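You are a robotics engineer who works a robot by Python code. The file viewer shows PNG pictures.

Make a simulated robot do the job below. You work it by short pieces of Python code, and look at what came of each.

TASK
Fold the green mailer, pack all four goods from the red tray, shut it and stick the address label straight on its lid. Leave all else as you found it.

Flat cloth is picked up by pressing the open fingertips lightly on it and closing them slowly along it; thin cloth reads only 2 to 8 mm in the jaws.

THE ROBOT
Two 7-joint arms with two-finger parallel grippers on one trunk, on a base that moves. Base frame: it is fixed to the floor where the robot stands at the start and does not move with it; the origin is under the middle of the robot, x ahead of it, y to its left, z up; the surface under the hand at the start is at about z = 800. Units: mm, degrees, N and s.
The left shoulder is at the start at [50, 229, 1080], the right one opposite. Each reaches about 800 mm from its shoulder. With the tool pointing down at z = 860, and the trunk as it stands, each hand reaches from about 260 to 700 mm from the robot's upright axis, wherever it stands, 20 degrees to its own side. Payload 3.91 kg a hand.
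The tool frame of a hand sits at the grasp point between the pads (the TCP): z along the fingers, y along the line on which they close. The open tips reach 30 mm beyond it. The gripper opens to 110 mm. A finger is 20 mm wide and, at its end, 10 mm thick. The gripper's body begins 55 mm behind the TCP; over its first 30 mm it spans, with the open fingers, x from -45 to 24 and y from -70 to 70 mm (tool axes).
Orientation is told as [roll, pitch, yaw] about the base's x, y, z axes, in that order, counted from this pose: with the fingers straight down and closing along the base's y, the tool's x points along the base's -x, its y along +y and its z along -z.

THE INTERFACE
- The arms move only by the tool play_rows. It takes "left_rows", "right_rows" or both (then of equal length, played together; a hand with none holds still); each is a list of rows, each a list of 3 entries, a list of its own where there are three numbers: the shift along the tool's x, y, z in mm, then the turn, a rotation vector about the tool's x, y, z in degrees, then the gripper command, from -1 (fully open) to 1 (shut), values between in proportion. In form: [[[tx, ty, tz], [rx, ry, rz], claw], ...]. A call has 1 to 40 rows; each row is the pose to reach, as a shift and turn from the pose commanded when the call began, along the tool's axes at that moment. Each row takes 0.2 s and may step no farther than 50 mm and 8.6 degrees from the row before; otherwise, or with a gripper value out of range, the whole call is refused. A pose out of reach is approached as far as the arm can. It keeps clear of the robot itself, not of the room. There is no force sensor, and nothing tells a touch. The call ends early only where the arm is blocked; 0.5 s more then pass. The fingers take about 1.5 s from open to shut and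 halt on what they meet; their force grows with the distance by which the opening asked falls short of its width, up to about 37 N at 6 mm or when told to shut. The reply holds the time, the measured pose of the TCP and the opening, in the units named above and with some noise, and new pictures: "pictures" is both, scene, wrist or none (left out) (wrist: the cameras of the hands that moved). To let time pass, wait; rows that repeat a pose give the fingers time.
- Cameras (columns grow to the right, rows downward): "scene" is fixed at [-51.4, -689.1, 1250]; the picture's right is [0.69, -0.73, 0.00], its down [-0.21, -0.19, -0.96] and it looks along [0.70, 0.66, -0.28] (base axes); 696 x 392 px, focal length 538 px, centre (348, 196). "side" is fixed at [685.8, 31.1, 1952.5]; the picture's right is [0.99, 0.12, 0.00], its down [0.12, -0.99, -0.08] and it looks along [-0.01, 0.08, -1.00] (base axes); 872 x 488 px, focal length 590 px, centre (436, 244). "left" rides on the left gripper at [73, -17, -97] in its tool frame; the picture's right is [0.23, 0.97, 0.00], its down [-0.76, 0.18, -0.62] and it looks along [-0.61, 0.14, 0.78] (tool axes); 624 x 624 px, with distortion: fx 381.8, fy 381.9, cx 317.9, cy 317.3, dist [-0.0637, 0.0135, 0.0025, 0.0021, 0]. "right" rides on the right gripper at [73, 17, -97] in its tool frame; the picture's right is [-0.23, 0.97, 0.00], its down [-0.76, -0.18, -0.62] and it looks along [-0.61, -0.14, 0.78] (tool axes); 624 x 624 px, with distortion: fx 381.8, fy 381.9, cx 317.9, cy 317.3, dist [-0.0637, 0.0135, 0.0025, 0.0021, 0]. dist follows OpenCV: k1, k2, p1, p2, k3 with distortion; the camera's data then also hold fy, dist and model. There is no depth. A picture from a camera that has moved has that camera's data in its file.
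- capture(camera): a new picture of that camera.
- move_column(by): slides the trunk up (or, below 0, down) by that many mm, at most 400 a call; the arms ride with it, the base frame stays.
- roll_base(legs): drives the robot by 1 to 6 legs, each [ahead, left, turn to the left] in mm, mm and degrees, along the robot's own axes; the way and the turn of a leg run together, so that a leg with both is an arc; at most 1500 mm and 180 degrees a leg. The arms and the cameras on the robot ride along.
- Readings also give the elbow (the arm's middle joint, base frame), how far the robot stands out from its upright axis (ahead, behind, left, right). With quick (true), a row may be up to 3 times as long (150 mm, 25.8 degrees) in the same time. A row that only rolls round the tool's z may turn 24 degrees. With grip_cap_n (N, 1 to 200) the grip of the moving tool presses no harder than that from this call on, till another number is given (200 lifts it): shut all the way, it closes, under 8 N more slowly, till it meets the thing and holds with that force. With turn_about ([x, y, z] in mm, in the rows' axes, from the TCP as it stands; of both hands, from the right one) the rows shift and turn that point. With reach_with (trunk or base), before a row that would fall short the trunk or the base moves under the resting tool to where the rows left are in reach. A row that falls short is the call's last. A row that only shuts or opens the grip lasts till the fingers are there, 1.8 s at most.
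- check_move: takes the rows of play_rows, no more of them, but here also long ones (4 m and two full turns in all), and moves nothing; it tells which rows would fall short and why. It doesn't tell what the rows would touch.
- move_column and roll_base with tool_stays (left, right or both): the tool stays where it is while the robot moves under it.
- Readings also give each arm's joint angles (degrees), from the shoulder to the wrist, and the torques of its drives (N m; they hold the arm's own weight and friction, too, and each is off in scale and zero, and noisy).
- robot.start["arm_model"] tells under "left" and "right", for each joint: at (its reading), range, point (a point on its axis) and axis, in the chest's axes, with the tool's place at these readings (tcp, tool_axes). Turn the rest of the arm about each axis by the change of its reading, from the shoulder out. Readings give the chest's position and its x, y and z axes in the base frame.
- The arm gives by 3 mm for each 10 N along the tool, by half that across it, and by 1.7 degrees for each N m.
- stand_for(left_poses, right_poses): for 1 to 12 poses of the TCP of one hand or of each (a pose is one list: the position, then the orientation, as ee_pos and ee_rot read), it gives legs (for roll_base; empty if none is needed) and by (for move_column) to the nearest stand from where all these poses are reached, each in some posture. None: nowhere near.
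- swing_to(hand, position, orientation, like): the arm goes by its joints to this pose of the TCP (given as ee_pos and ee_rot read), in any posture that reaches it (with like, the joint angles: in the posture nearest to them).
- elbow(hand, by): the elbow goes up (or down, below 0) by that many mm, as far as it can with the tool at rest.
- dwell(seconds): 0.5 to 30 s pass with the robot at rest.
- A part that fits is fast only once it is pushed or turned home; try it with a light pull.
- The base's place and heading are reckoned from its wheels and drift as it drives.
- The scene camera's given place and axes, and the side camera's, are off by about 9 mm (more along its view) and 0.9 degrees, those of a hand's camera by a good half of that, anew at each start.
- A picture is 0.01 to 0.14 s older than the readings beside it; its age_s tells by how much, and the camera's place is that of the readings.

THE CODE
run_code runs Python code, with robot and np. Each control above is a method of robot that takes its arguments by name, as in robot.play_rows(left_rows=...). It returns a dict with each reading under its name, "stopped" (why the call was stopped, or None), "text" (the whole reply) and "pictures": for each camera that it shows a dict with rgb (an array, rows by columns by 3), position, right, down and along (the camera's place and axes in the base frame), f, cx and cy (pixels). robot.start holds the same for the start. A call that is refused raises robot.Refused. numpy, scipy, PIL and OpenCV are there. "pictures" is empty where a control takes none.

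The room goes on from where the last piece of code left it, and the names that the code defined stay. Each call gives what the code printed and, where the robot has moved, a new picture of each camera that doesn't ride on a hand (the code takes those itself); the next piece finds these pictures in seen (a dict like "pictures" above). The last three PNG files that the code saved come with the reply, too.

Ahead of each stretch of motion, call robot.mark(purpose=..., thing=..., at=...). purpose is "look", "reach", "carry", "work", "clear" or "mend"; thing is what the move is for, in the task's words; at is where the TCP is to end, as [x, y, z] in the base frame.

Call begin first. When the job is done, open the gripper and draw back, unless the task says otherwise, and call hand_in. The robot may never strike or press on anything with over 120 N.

Request:
begin()

```text
The code runs in /workdir/runs/start0.
time_s: 0.0
left_ee_pos: [447.1, 249.5, 1049.6]
left_ee_rot: [0.1, 0.0, 0.0]
left_finger_gap: 109.8
left_joint angles: [95.6, 48.9, -68.1, 98.5, 98.2, -115.2, 52.1]
left_joint torques: [16.21, -0.57, 7.69, -0.52, 0.03, 0.04, 0.0]
left_elbow: [265.3, 453.4, 1107.4]
right_ee_pos: [419.1, -510.5, 1061.1]
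right_ee_rot: [0.0, 0.0, 0.0]
right_finger_gap: 110.3
right_joint angles: [112.2, -4.2, 86.5, 79.3, 69.0, 98.8, 102.5]
right_joint torques: [13.44, -2.51, -5.64, -1.11, -0.11, -0.09, 0.09]
right_elbow: [335.9, -226.3, 1198.4]
trunk travel left (down, up): [-300.0, 203.0]
robot x, y, heading: [-0.2, 4.5, 0.0]
stands out: [495.0, 295.0, 521.0, 581.0]
chest position: [0.2, -0.5, 1080.7]
chest axes: [[1.0, 0.0, 0.0], [0.0, 1.0, 0.0], [0.0, 0.0, 1.0]]
at 0 s; pictures: scene, side
```

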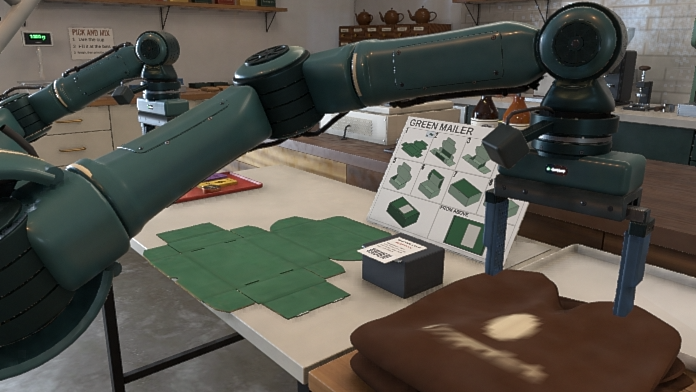

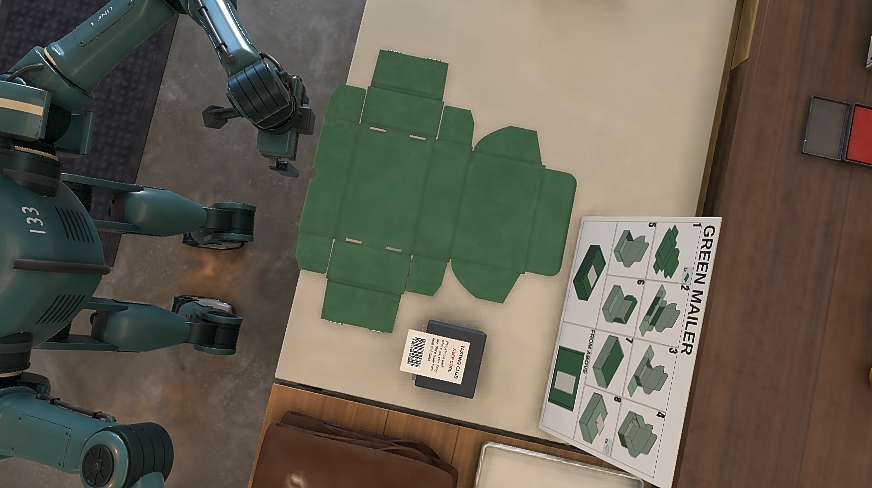

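```python
import numpy as np, cv2, json
from PIL import Image
print(robot.start.keys())
for k,v in robot.start.items():
    if k not in ('pictures',): print(k, v)
P=robot.start['pictures']
for c in P:
    print(c,{k:v for k,v in P[c].items() if k!='rgb'})
print([m for m in dir(robot) if not m.startswith('_')])
im=Image.fromarray(P['side']['rgb'])
im.crop((530,200,740,488)).rotate(90,expand=True).resize((288*5,210*5),Image.LANCZOS).save('card.png')
im2=Image.fromarray(P['scene']['rgb'])
im2.crop((340,100,560,320)).resize((1100,1100),Image.LANCZOS).save('card2.png')
im.crop((270,30,600,410)).resize((330*3,380*3),Image.LANCZOS).save('blank.png')
```

```text
dict_keys(['stopped', 'text', 'time_s', 'left_ee_pos', 'left_ee_rot', 'left_finger_gap', 'left_joint angles', 'left_joint torques', 'left_elbow', 'right_ee_pos', 'right_ee_rot', 'right_finger_gap', 'right_joint angles', 'right_joint torques', 'right_elbow', 'trunk travel left (down, up)', 'robot x, y, heading', 'stands out', 'chest position', 'chest axes', 'pictures', 'arm_model'])
stopped None
text time_s: 0.0
left_ee_pos: [447.1, 249.5, 1049.6]
left_ee_rot: [0.1, 0.0, 0.0]
left_finger_gap: 109.8
left_joint angles: [95.6, 48.9, -68.1, 98.5, 98.2, -115.2, 52.1]
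left_joint torques: [16.21, -0.57, 7.69, -0.52, 0.03, 0.04, 0.0]
left_elbow: [265.3, 453.4, 1107.4]
right_ee_pos: [419.1, -510.5, 1061.1]
right_ee_rot: [0.0, 0.0, 0.0]
right_finger_gap: 110.3
right_joint angles: [112.2, -4.2, 86.5, 79.3, 69.0, 98.8, 102.5]
right_joint torques: [13.44, -2.51, -5.64, -1.11, -0.11, -0.09, 0.09]
right_elbow: [335.9, -226.3, 1198.4]
trunk travel left (down, up): [-300.0, 203.0]
robot x, y, heading: [-0.2, 4.5, 0.0]
stands out: [495.0, 295.0, 521.0, 581.0]
chest position: [0.2, -0.5, 1080.7]
chest axes: [[1.0, 0.0, 0.0], [0.0, 1.0, 0.0], [0.0, 0.0, 1.0]]
time_s 0.0
left_ee_pos [447.1, 249.5, 1049.6]
left_ee_rot [0.1, 0.0, 0.0]
left_finger_gap 109.8
left_joint angles [95.6, 48.9, -68.1, 98.5, 98.2, -115.2, 52.1]
left_joint torques [16.21, -0.57, 7.69, -0.52, 0.03, 0.04, 0.0]
left_elbow [265.3, 453.4, 1107.4]
right_ee_pos [419.1, -510.5, 1061.1]
right_ee_rot [0.0, 0.0, 0.0]
right_finger_gap 110.3
right_joint angles [112.2, -4.2, 86.5, 79.3, 69.0, 98.8, 102.5]
right_joint torques [13.44, -2.51, -5.64, -1.11, -0.11, -0.09, 0.09]
right_elbow [335.9, -226.3, 1198.4]
trunk travel left (down, up) [-300.0, 203.0]
robot x, y, heading [-0.2, 4.5, 0.0]
stands out [495.0, 295.0, 521.0, 581.0]
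chest position [0.2, -0.5, 1080.7]
chest axes [[1.0, 0.0, 0.0], [0.0, 1.0, 0.0], [0.0, 0.0, 1.0]]
arm_model {'left': {'at': [95.62, 48.91, -68.11, 98.48, 98.17, -115.17, 52.13], 'range': [[-66.0, 170.0], [-23.0, 147.0], [-147.0, 147.0], [2.0, 144.0], [-164.0, 164.0], [-115.0, 115.0], [-172.0, 172.0]], 'point': [[50.0, 164.6, 0.0], [50.0, 229.0, 0.0], [110.8, 299.1, 6.0], [265.9, 450.5, 28.7], [334.2, 395.0, 72.1], [447.6, 249.3, 158.9], [447.6, 249.3, 103.9]], 'axis': [[0.0, -1.0, 0.0], [-0.0978, 0.0, 0.9952], [-0.6541, -0.7537, -0.0643], [0.3705, -0.2451, -0.8959], [-0.5559, 0.7142, -0.4253], [-0.7892, -0.6141, 0.0002], [0.0002, 0.0001, 1.0]], 'slides': [False, False, False, False, False, False, False], 'tcp': [447.6, 249.3, -31.1], 'tool_axes': [[-1.0, -0.0004, 0.0002], [-0.0004, 1.0, -0.0001], [-0.0002, -0.0001, -1.0]]}, 'right': {'at': [112.16, -4.2, 86.45, 79.33, 69.01, 98.8, 102.53], 'range': [[-66.0, 170.0], [-23.0, 147.0], [-147.0, 147.0], [2.0, 144.0], [-164.0, 164.0], [-115.0, 115.0], [-172.0, 172.0]], 'point': [[50.0, -164.6, 0.0], [50.0, -229.0, 0.0], [135.9, -222.2, 35.0], [337.2, -226.2, 118.3], [375.8, -313.7, 140.1], [419.6, -510.5, 171.3], [419.6, -510.5, 116.3]], 'axis': [[0.0, -1.0, 0.0], [0.3772, 0.0, -0.9261], [0.9236, 0.0732, 0.3762], [0.3807, -0.0617, -0.9226], [0.2145, -0.9647, 0.153], [0.9762, 0.2171, 0.0], [0.0, -0.0001, -1.0]], 'slides': [False, False, False, False, False, False, False], 'tcp': [419.6, -510.5, -18.7], 'tool_axes': [[-1.0, -0.0001, 0.0], [-0.0001, 1.0, -0.0001], [0.0, -0.0001, -1.0]]}}
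scene {'position': array([ -51.4, -689.1, 1250. ]), 'right': array([ 0.6857, -0.7279,  0.    ]), 'down': array([-0.2054, -0.1934, -0.9594]), 'along': array([ 0.6983,  0.6578, -0.2821]), 'f': 538.5, 'cx': 348.0, 'cy': 196.0, 'age_s': 0.044}
right {'position': array([ 345.9, -493.9, 1158.6]), 'right': array([ 2.251e-01,  9.744e-01, -9.000e-04]), 'down': array([ 0.7627, -0.1757,  0.6224]), 'along': array([ 0.6062, -0.1408, -0.7827]), 'f': 381.8, 'cx': 317.9, 'cy': 317.3, 'fy': 381.9, 'dist': array([-0.0637,  0.0135,  0.0025,  0.0021,  0.    ]), 'model': 'radial', 'age_s': 0.027}
left {'position': array([ 375.1,  232.3, 1143.3]), 'right': array([-2.266e-01,  9.740e-01,  8.000e-04]), 'down': array([0.7624, 0.1767, 0.6225]), 'along': array([ 0.6061,  0.1417, -0.7827]), 'f': 381.8, 'cx': 317.9, 'cy': 317.3, 'fy': 381.9, 'dist': array([-0.0637,  0.0135,  0.0025,  0.0021,  0.    ]), 'model': 'radial', 'age_s': 0.021}
side {'position': array([ 685.8,   31.1, 1952.5]), 'right': array([0.9927, 0.1204, 0.    ]), 'down': array([ 0.12  , -0.9896, -0.0794]), 'along': array([-0.0096,  0.0788, -0.9968]), 'f': 590.3, 'cx': 436.0, 'cy': 244.0, 'age_s': 0.046}
['Refused', 'start']
at 0 s; pictures: card.png, card2.png, blank.png
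```

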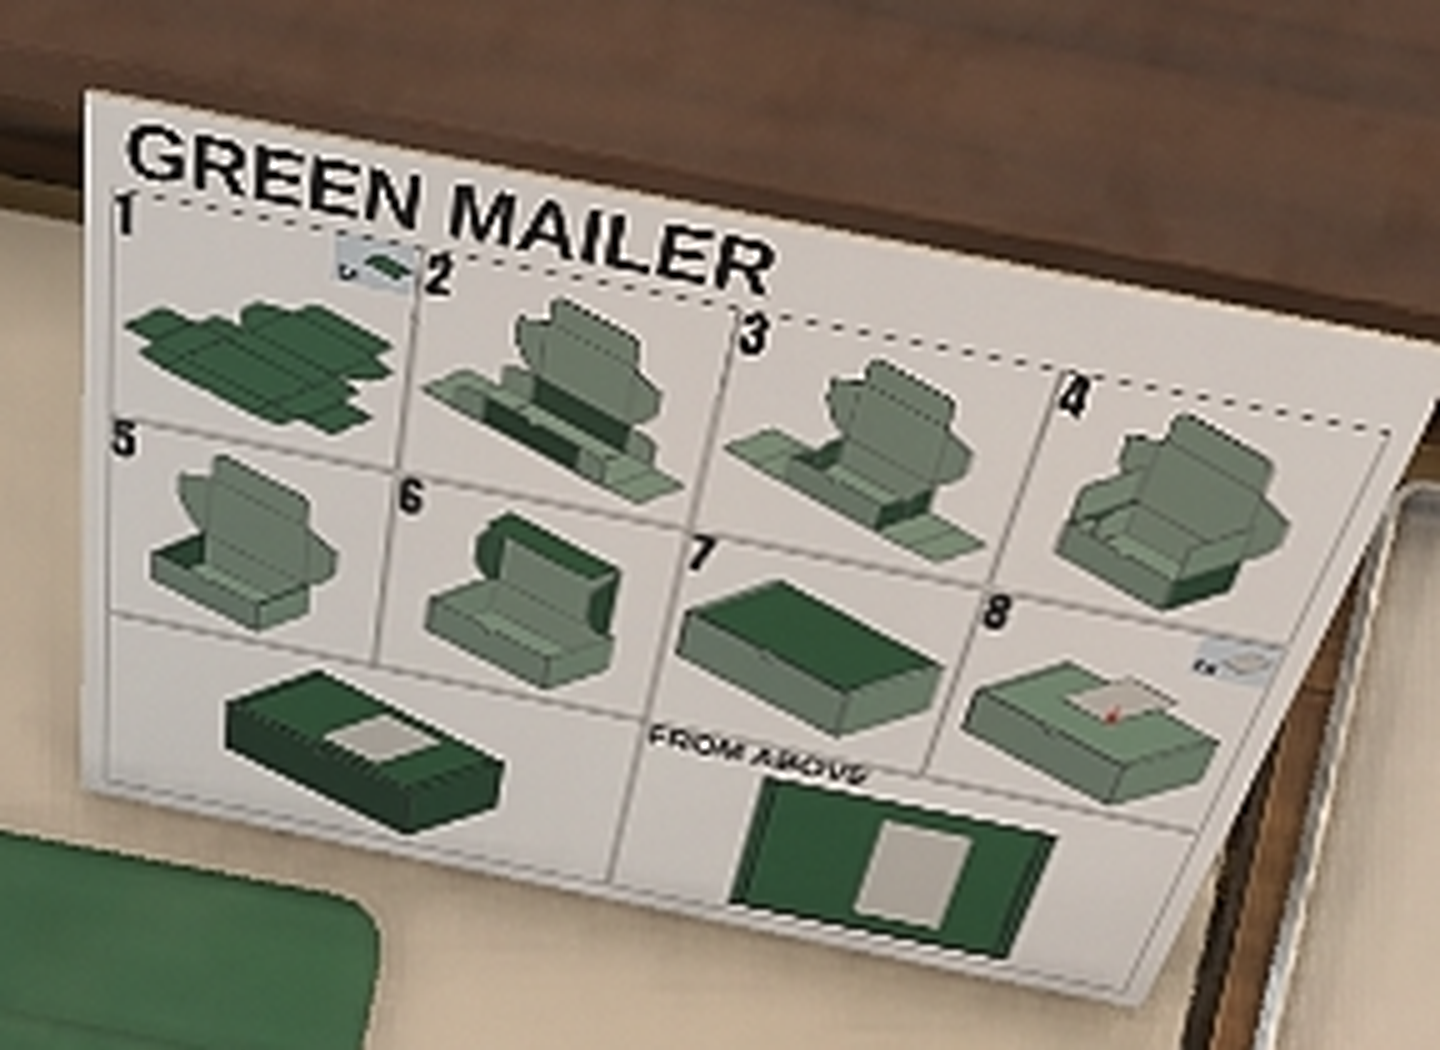

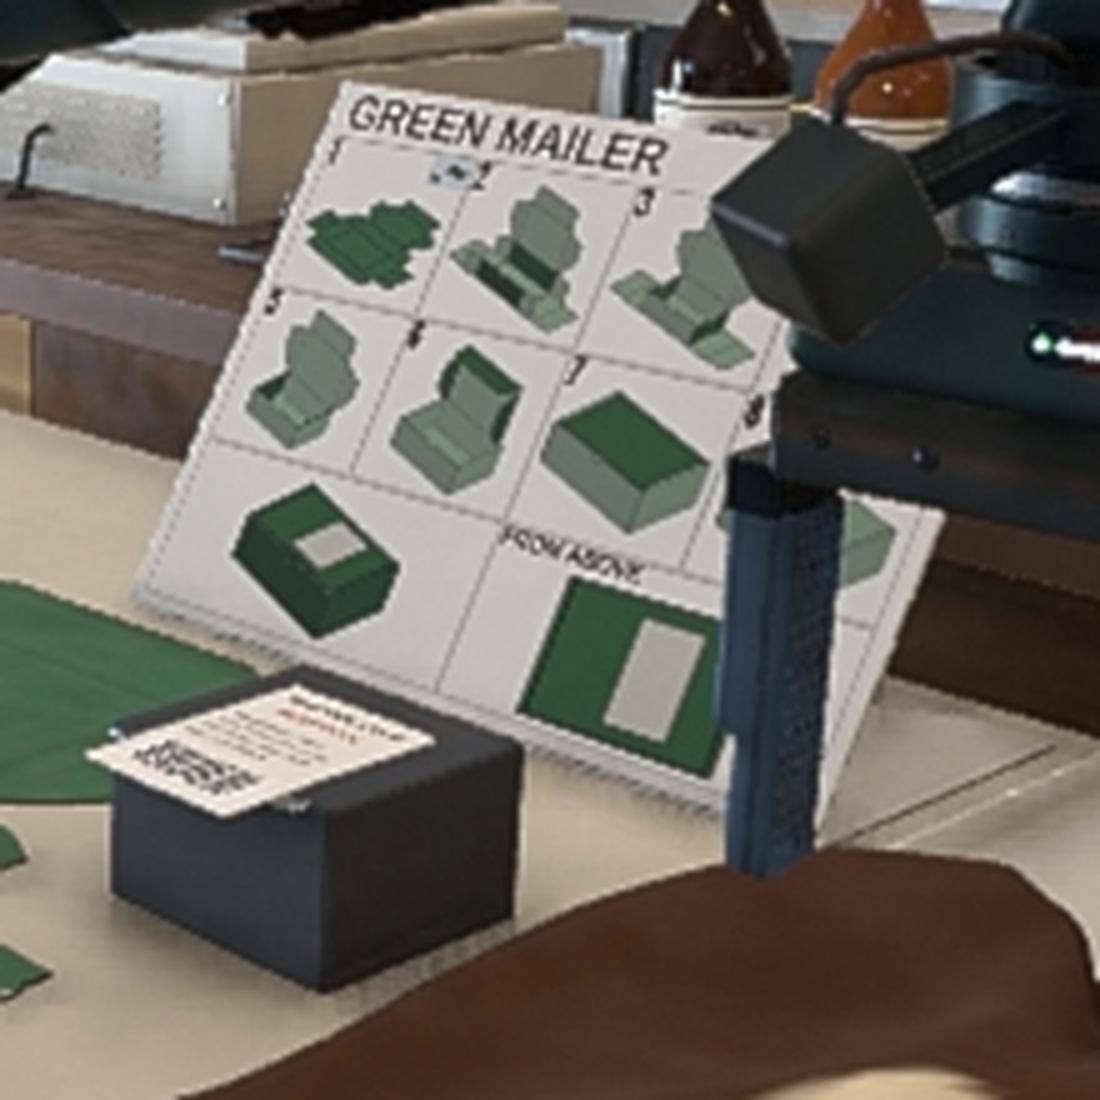

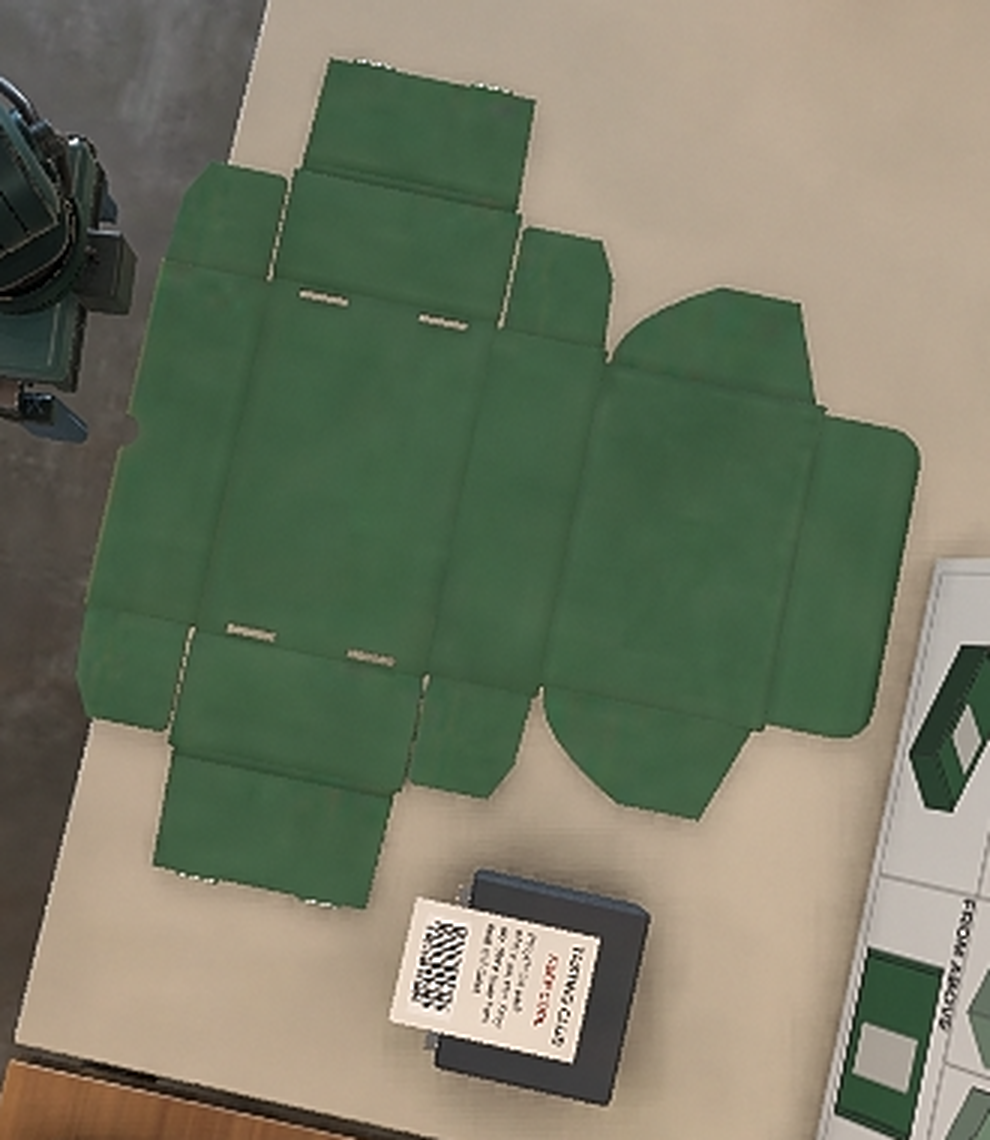

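```python
Image.fromarray(P['left']['rgb']).resize((1248,1248),Image.LANCZOS).save('l0.png')
Image.fromarray(P['right']['rgb']).resize((1248,1248),Image.LANCZOS).save('r0.png')
im2.crop((120,140,460,340)).resize((340*4,200*4),Image.LANCZOS).save('s0.png')
```

```text
at 0 s; pictures: l0.png, r0.png, s0.png
```

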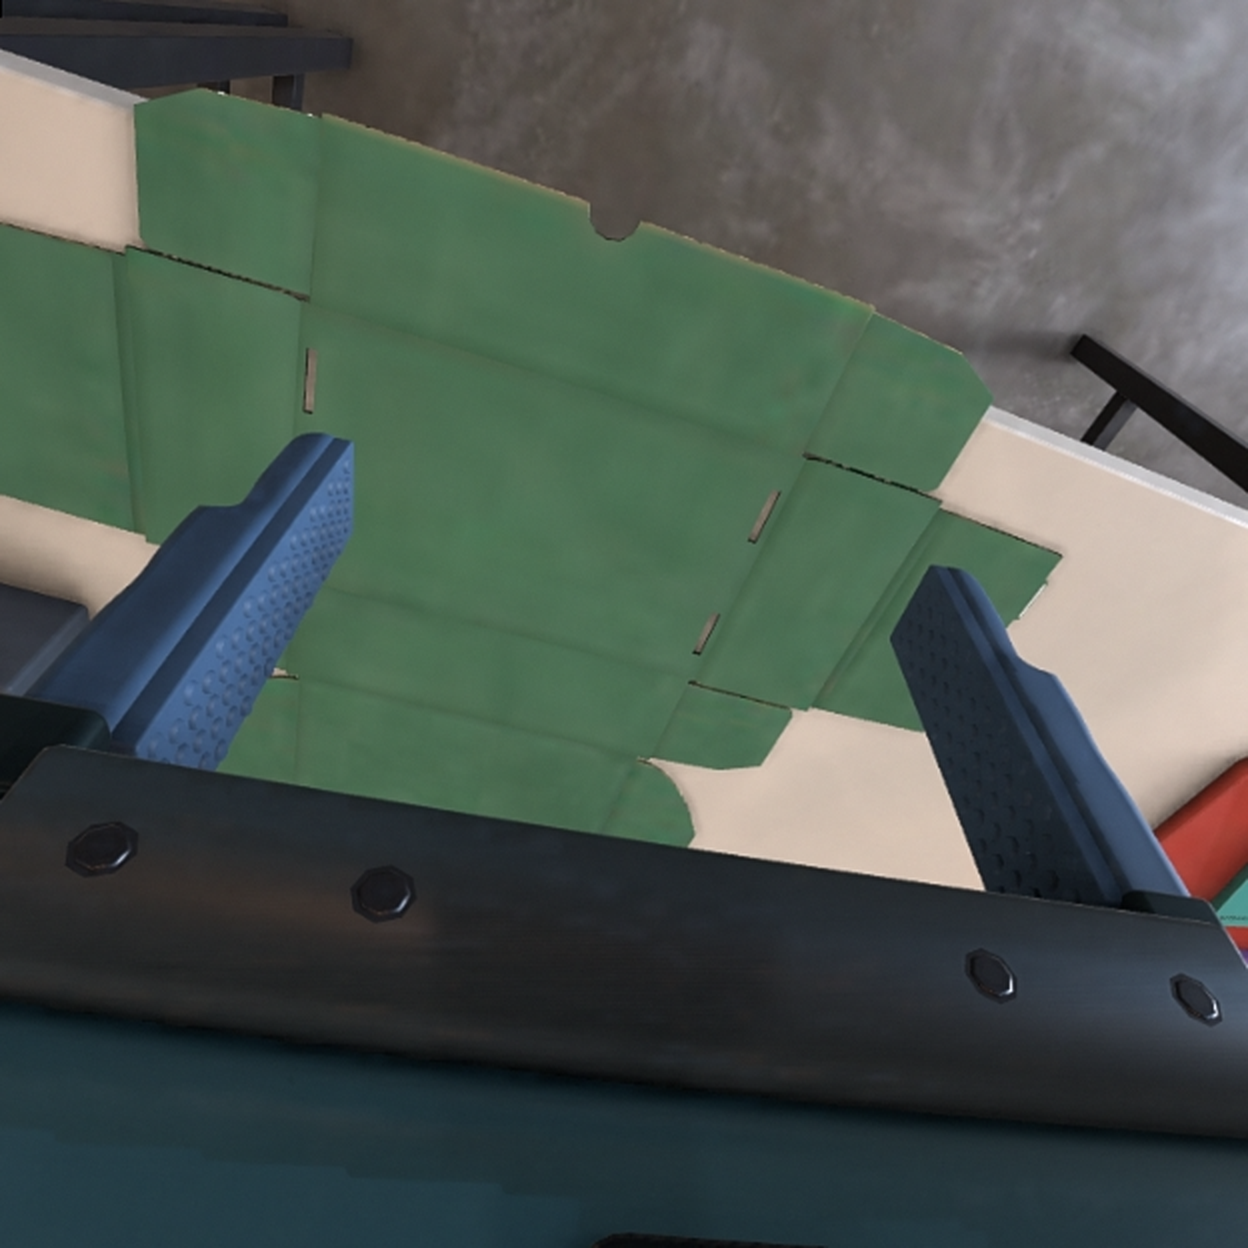

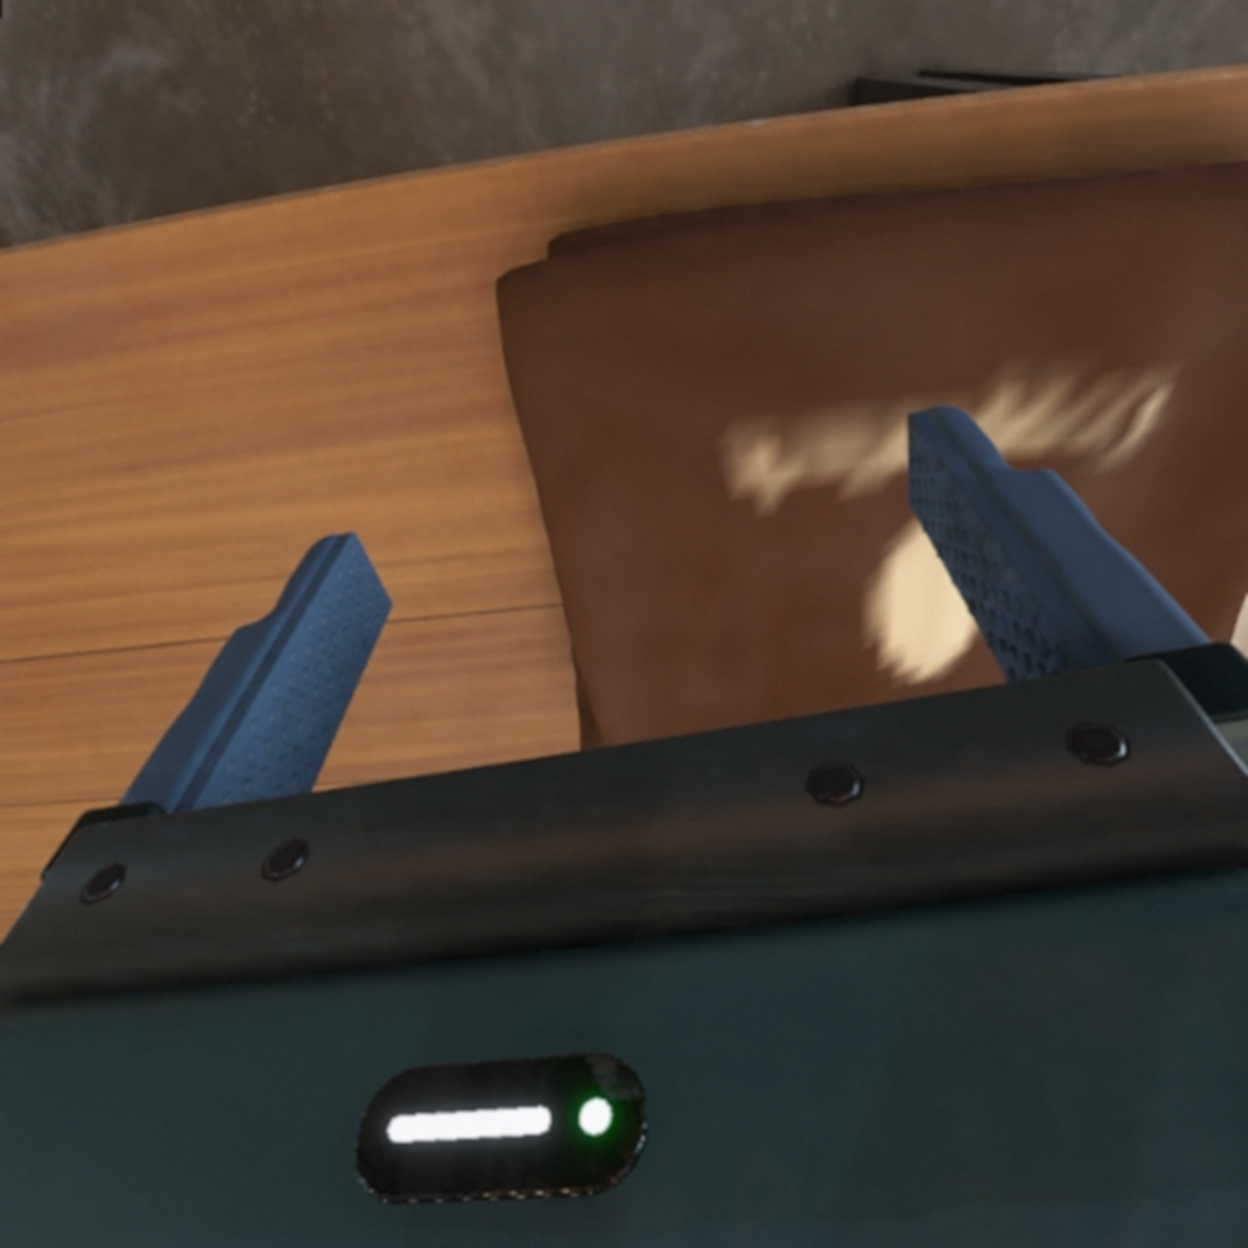

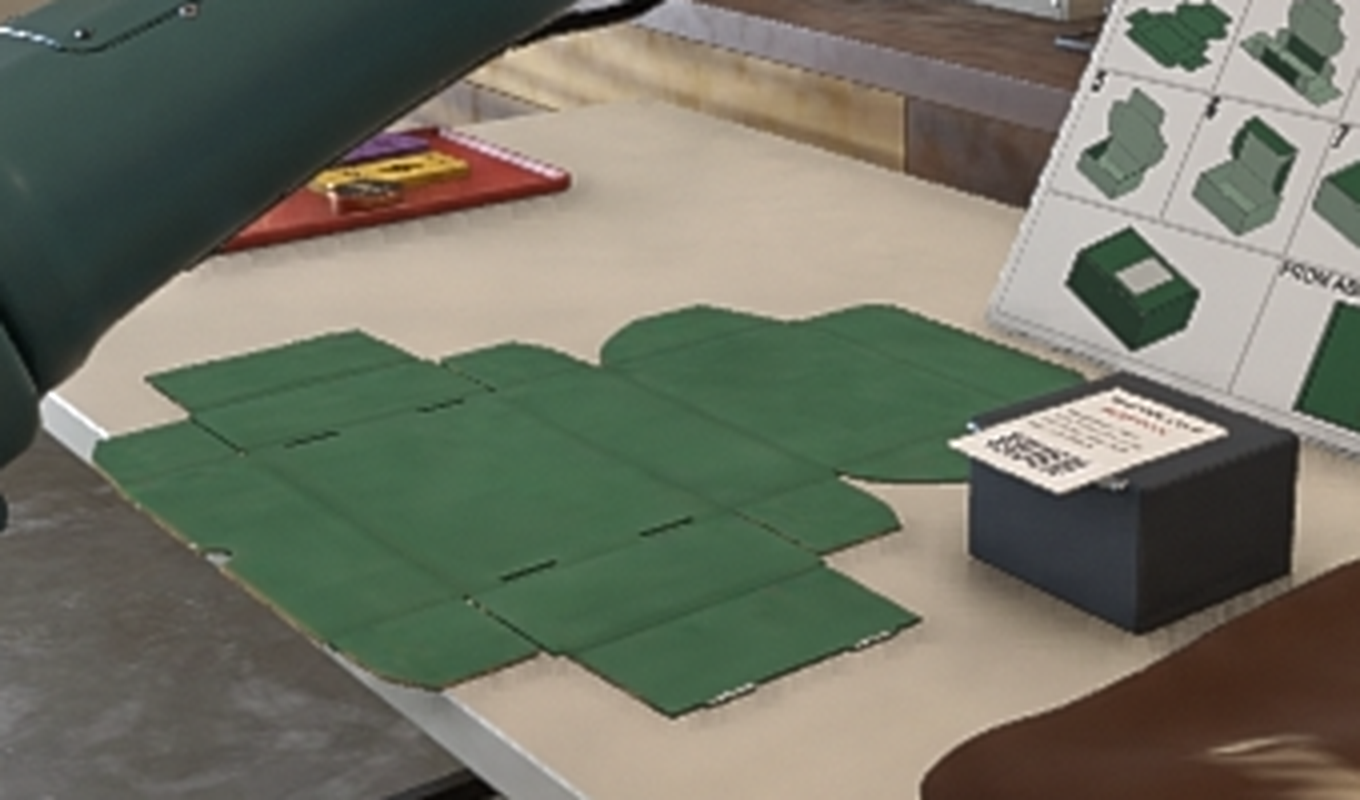

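```python
from scipy.spatial.transform import Rotation as Rot
from scipy.optimize import least_squares
np.set_printoptions(precision=1,suppress=True,linewidth=160)
def camR(c):
    R=np.array([c['right'],c['down'],c['along']],float)
    u,s,vt=np.linalg.svd(R); return u@vt
def camK(c):
    return np.array([[c['f'],0,c['cx']],[0,c.get('fy',c['f']),c['cy']],[0,0,1.]]), np.array(c.get('dist',np.zeros(5)),float)
def ray(c,uv):
    K,d=camK(c)
    n=cv2.undistortPoints(np.array(uv,float).reshape(-1,1,2),K,d).reshape(-1,2)
    v=np.c_[n,np.ones(len(n))]@camR(c)
    return v/np.linalg.norm(v,axis=1)[:,None]
def onz(c,uv,z):
    v=ray(c,uv); p=np.array(c['position'],float)
    return p+v*((z-p[2])/v[:,2])[:,None]
def proj(c,X):
    K,d=camK(c); X=np.array(X,float).reshape(-1,3)
    Y=(X-np.array(c['position']))@camR(c).T
    return cv2.projectPoints(Y,np.zeros(3),np.zeros(3),K,d)[0].reshape(-1,2)
def tri(obs):
    A=np.zeros((3,3));b=np.zeros(3)
    for c,uv in obs:
        v=ray(c,[uv])[0];M=np.eye(3)-np.outer(v,v);A+=M;b+=M@np.array(c['position'])
    X=np.linalg.solve(A,b)
    return X,[np.round(proj(c,X)[0]-uv,1) for c,uv in obs]
def sd(u,v): return (270+u/3-0.5,30+v/3-0.5)
def lf(u,v): return (u/2-0.5,v/2-0.5)
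def sc(u,v): return (120+u/4-0.5,140+v/4-0.5)
pts={'FL':(sd(270,281),lf(804,455),sc(246,455)),
'FR':(sd(193,625),lf(309,299),sc(466,597)),
'BL':(sd(500,328),lf(689,682),sc(495,390)),
'sideL_front':(sd(330,58),lf(1063,555),sc(145,378)),
'lidL':(sd(608,362),lf(638,758),sc(600,367)),
'notch':(sd(138,432),lf(612,240),sc(232,555)),
}
for k,(a,b,c) in pts.items():
    print(k,tri([(P['side'],a),(P['left'],b),(P['scene'],c)]), tri([(P['side'],a),(P['scene'],c)])[0])
    print('   ',onz(P['side'],[a],802),onz(P['left'],[b],802),onz(P['scene'],[c],802))
def ortho(c,x0,x1,y0,y1,z,s=2):
    # picture: up = +x, left = +y
    xs=np.arange(x1,x0,-1/s); ys=np.arange(y1,y0,-1/s)
    X,Y=np.meshgrid(xs,ys,indexing='ij')
    uv=proj(c,np.c_[X.ravel(),Y.ravel(),np.full(X.size,z)]).reshape(X.shape+(2,)).astype(np.float32)
    return cv2.remap(c['rgb'],uv[...,0],uv[...,1],cv2.INTER_CUBIC)
def grid(img,x0,x1,y0,y1,s,step=50):
    img=img.copy()
    for x in range(int(np.ceil(x0/step))*step,int(x1),step):
        r=int((x1-x)*s); cv2.line(img,(0,r),(12,r),(255,255,0),1); cv2.putText(img,str(x),(14,r+4),0,0.4,(255,255,0),1)
        for y in range(int(np.ceil(y0/step))*step,int(y1),step):
            cv2.circle(img,(int((y1-y)*s),r),1,(255,255,0),-1)
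    for y in range(int(np.ceil(y0/step))*step,int(y1),step):
        q=int((y1-y)*s); cv2.putText(img,str(y),(q-12,12),0,0.4,(255,255,0),1)
    return img
Image.fromarray(grid(ortho(P['side'],300,1300,-400,620,802,1.3),300,1300,-400,620,1.3)).save('o.png')
```

```text
FL (array([503.1, 344.4, 797.2]), [array([4.5, 0.5]), array([ -0.4, -11.5]), array([-0.7, -2.9])]) [497.5 342.1 793.6]
    [[494.8 342.9 802. ]] [[512.4 347.5 802. ]] [[489.6 317.5 802. ]]
FR (array([483. , 110.1, 794.6]), [array([4.8, 0.8]), array([ -1.6, -11.9]), array([-0.9, -2.3])]) [477.1 107.5 793.3]
    [[474.8 110.  802. ]] [[490.4 114.  802. ]] [[469.7  87.9 802. ]]
BL (array([657.7, 329.2, 798.2]), [array([3.9, 1.2]), array([-0.8, -8.3]), array([-1.5, -3.1])]) [654.  328.5 792.1]
    [[649.9 329.8 802. ]] [[667.  332.6 802. ]] [[641.5 300.7 802. ]]
sideL_front (array([523.6, 498.6, 799.2]), [array([4.5, 1.1]), array([ -0. , -10.3]), array([-1.1, -3.2])]) [518.7 498.  793.9]
    [[514.8 498.7 802. ]] [[533.8 503.6 802. ]] [[510.9 468.7 802. ]]
lidL (array([729.3, 315.6, 797.5]), [array([2.8, 0.9]), array([-0.1, -7.8]), array([-0.6, -3.2])]) [726.6 316.1 790.1]
    [[723.4 315.7 802. ]] [[739. 318. 802.]] [[708.4 286.7 802. ]]
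notch (array([430.8, 233.9, 794.5]), [array([5.4, 0.3]), array([ -1.1, -14. ]), array([-0.9, -2.2])]) [424.5 230.2 794.1]
    [[421.8 232.  802. ]] [[439.7 237.  802. ]] [[418.8 208.4 802. ]]
at 0 s; pictures: o.png
```

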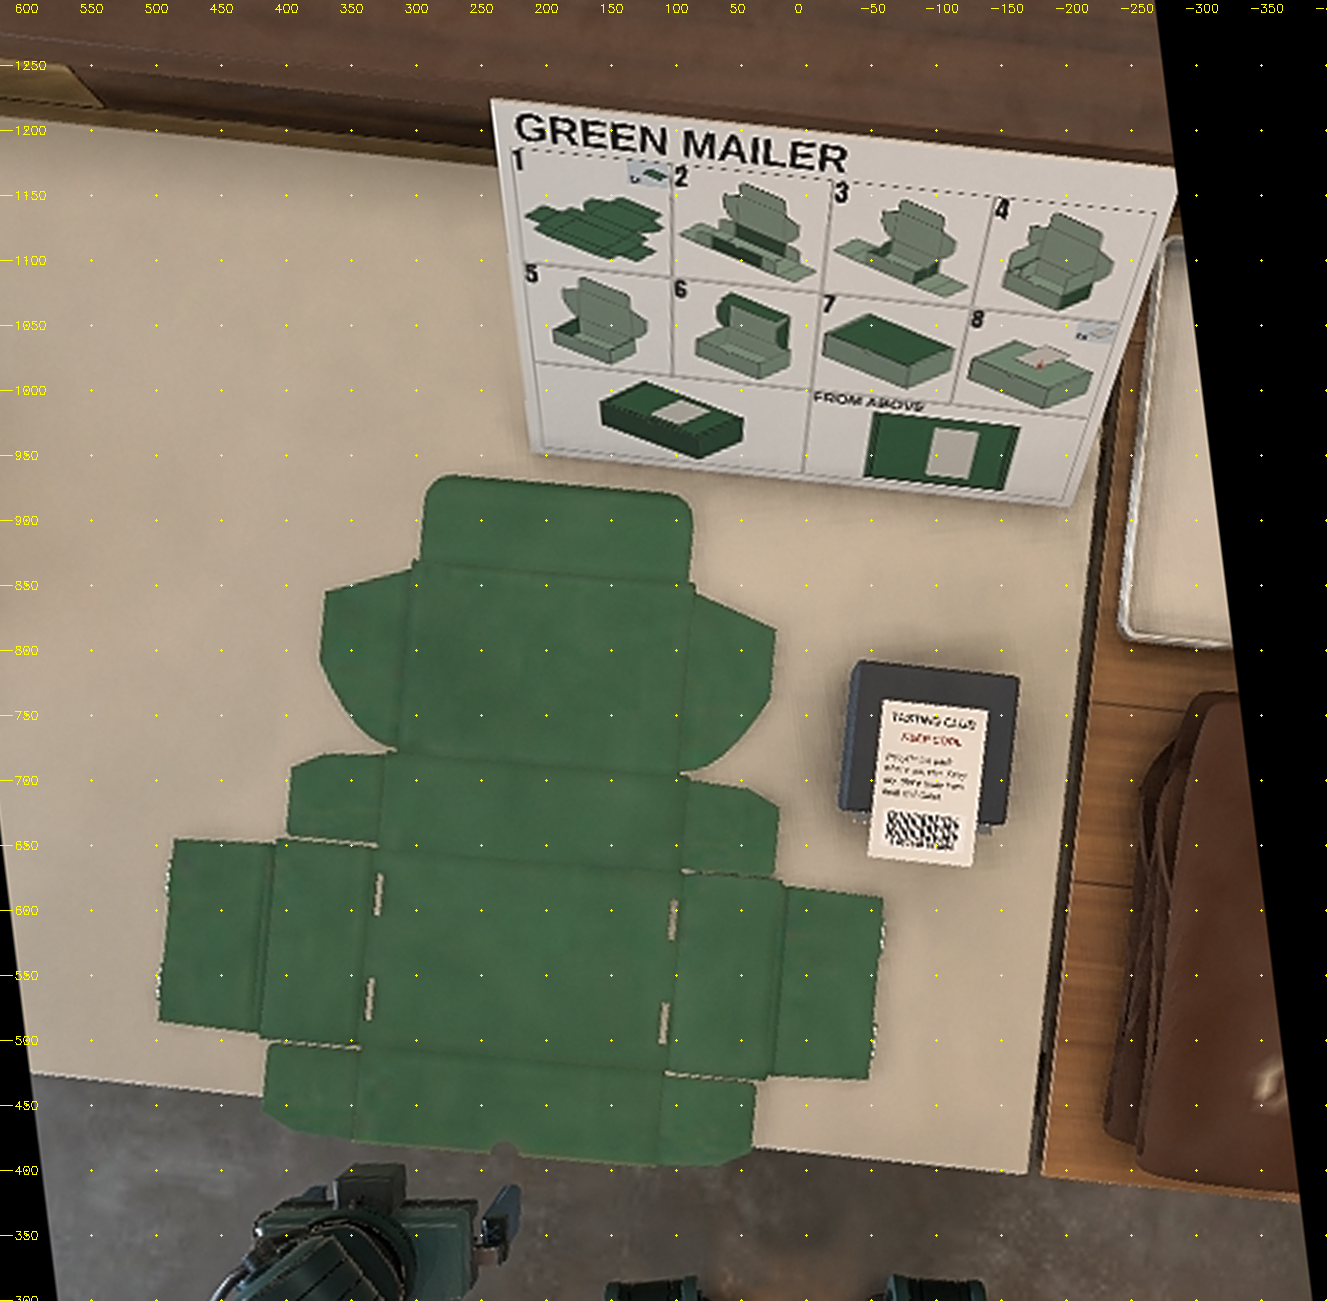

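```python
for nm,uv in dict(trayBR=(568,183),trayBL=(437,130),trayR=(220,252),yellow=(400,172),brown=(365,195),purple=(385,148),tablecorner=(650,103)).items():
    print(nm,onz(P['scene'],[sc(*uv)],803))
print('left cam tray',onz(P['left'],[lf(1246,760),lf(1155,835),lf(1235,915)],810))
print('label',tri([(P['side'],sd(415,898)),(P['scene'],sc(950,441))]),tri([(P['side'],sd(389,1020)),(P['scene'],sc(1057,493))]),tri([(P['side'],sd(575,1063)),(P['scene'],sc(1227,433))]),tri([(P['side'],sd(600,938)),(P['scene'],sc(1122,388))]))
# averaged pictures for less grain
def avgcap(cam,n=6):
    ps=[robot.capture(camera=cam)['pictures'][cam] for i in range(n)]
    c=dict(ps[0]); c['rgb']=np.mean([p['rgb'] for p in ps],0).round().astype(np.uint8)
    for k in ('position','right','down','along'): c[k]=np.mean([p[k] for p in ps],0)
    return c
L0=avgcap('left'); S0=avgcap('side'); C0=avgcap('scene')
print(L0['position'])
Image.fromarray(grid(ortho(L0,410,860,-20,560,802,2.5),410,860,-20,560,2.5)).save('o.png')
r=robot.capture(camera='left'); print(r['text'])
```

```text
trayBR [[955.4 634.5 803. ]]
trayBL [[986.3 856.6 803. ]]
trayR [[671.5 665.6 803. ]]
yellow [[883.7 759.7 803. ]]
brown [[825.8 720.6 803. ]]
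purple [[919.6 835.3 803. ]]
tablecorner [[1179.6  801.6  803. ]]
left cam tray [[643.7 711.1 810. ]
 [727.8 701.5 810. ]
 [808.1 841.4 810. ]]
label (array([646.7, -47.5, 865.2]), [array([1.7, 2.4]), array([-2.9,  0.1])]) (array([ 638.9, -121.4,  862.9]), [array([1.2, 1.8]), array([-2.2,  0.1])]) (array([ 753.6, -133.3,  861.3]), [array([1. , 1.6]), array([-1.7,  0.2])]) (array([761.9, -59. , 862.8]), [array([1.9, 3. ]), array([-3.2,  0.2])])
[ 375.1  232.3 1143.3]
taken
at 0 s; pictures: o.png
```

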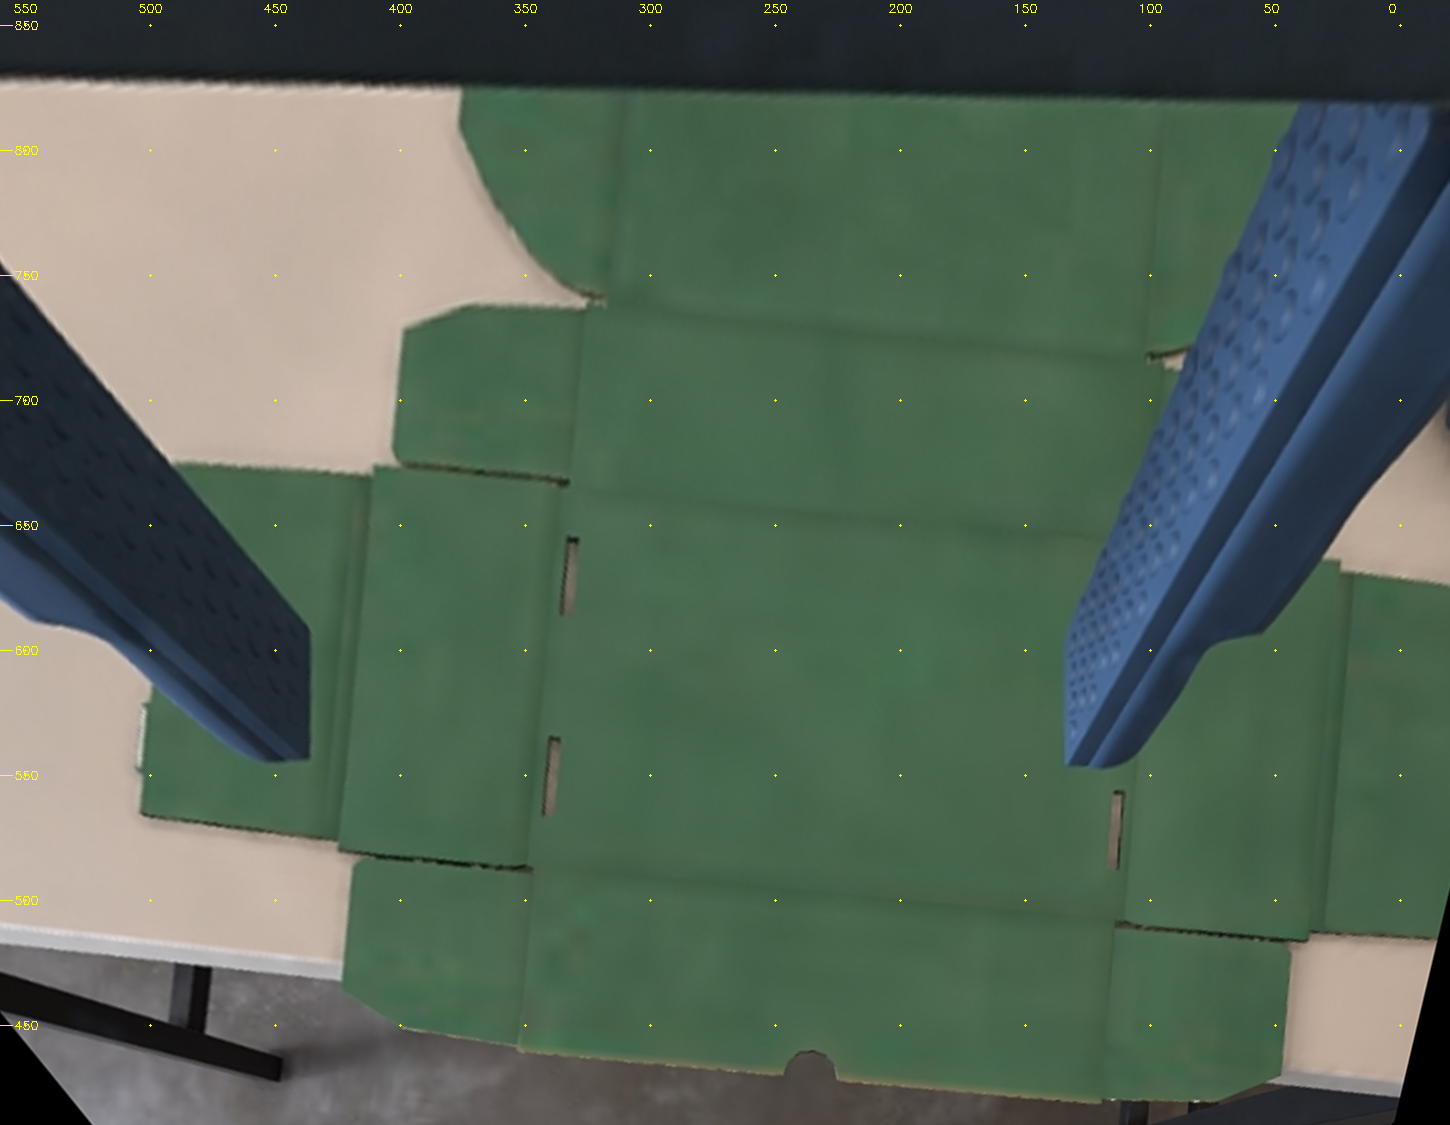

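```python
def Rz(a): return Rot.from_euler('z',a,degrees=True).as_matrix()
def Rx(a): return Rot.from_euler('x',a,degrees=True).as_matrix()
def Ry(a): return Rot.from_euler('y',a,degrees=True).as_matrix()
def orthoB(c,O,yaw,u0,u1,v0,v1,w=0,s=2,step=20,g=True):
    us=u1-np.arange(int((u1-u0)*s))/s; vs=v1-np.arange(int((v1-v0)*s))/s
    U,V=np.meshgrid(us,vs,indexing='ij')
    X=np.c_[U.ravel(),V.ravel(),np.full(U.size,w)]@Rz(yaw).T+np.array(O)
    uv=proj(c,X).reshape(U.shape+(2,)).astype(np.float32)
    Y=((X-np.array(c['position']))@camR(c).T).reshape(U.shape+(3,))
    bad=(Y[...,2]<1)|(np.hypot(Y[...,0],Y[...,1])>1.5*Y[...,2]); uv[bad]=-10
    img=cv2.remap(c['rgb'],uv[...,0],uv[...,1],cv2.INTER_CUBIC)
    if g:
        for u in range(int(np.ceil(u0/step))*step,int(u1),step):
            r=int(round((u1-u)*s)); cv2.putText(img,str(u),(2,r+4),0,0.4,(255,255,0),1)
            for v in range(int(np.ceil(v0/step))*step,int(v1),step):
                cv2.circle(img,(int(round((v1-v)*s)),r),1,(255,255,0) if u and v else (255,0,0),-1)
        for v in range(int(np.ceil(v0/step))*step,int(v1),step):
            cv2.putText(img,str(v),(int((v1-v)*s)-12,12),0,0.35,(255,255,0),1)
    return img
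def sv(a,n): Image.fromarray(a).save(n)
sv(orthoB(L0,[578.5,223.5,802],-5.3,-170,260,-240,300,s=2.8),'o.png')
sv(orthoB(S0,[561.5,219.5,802],-4.9,-170,390,-300,300,s=2.3),'o2.png')
```

```text
at 0 s; pictures: o.png, o2.png
```

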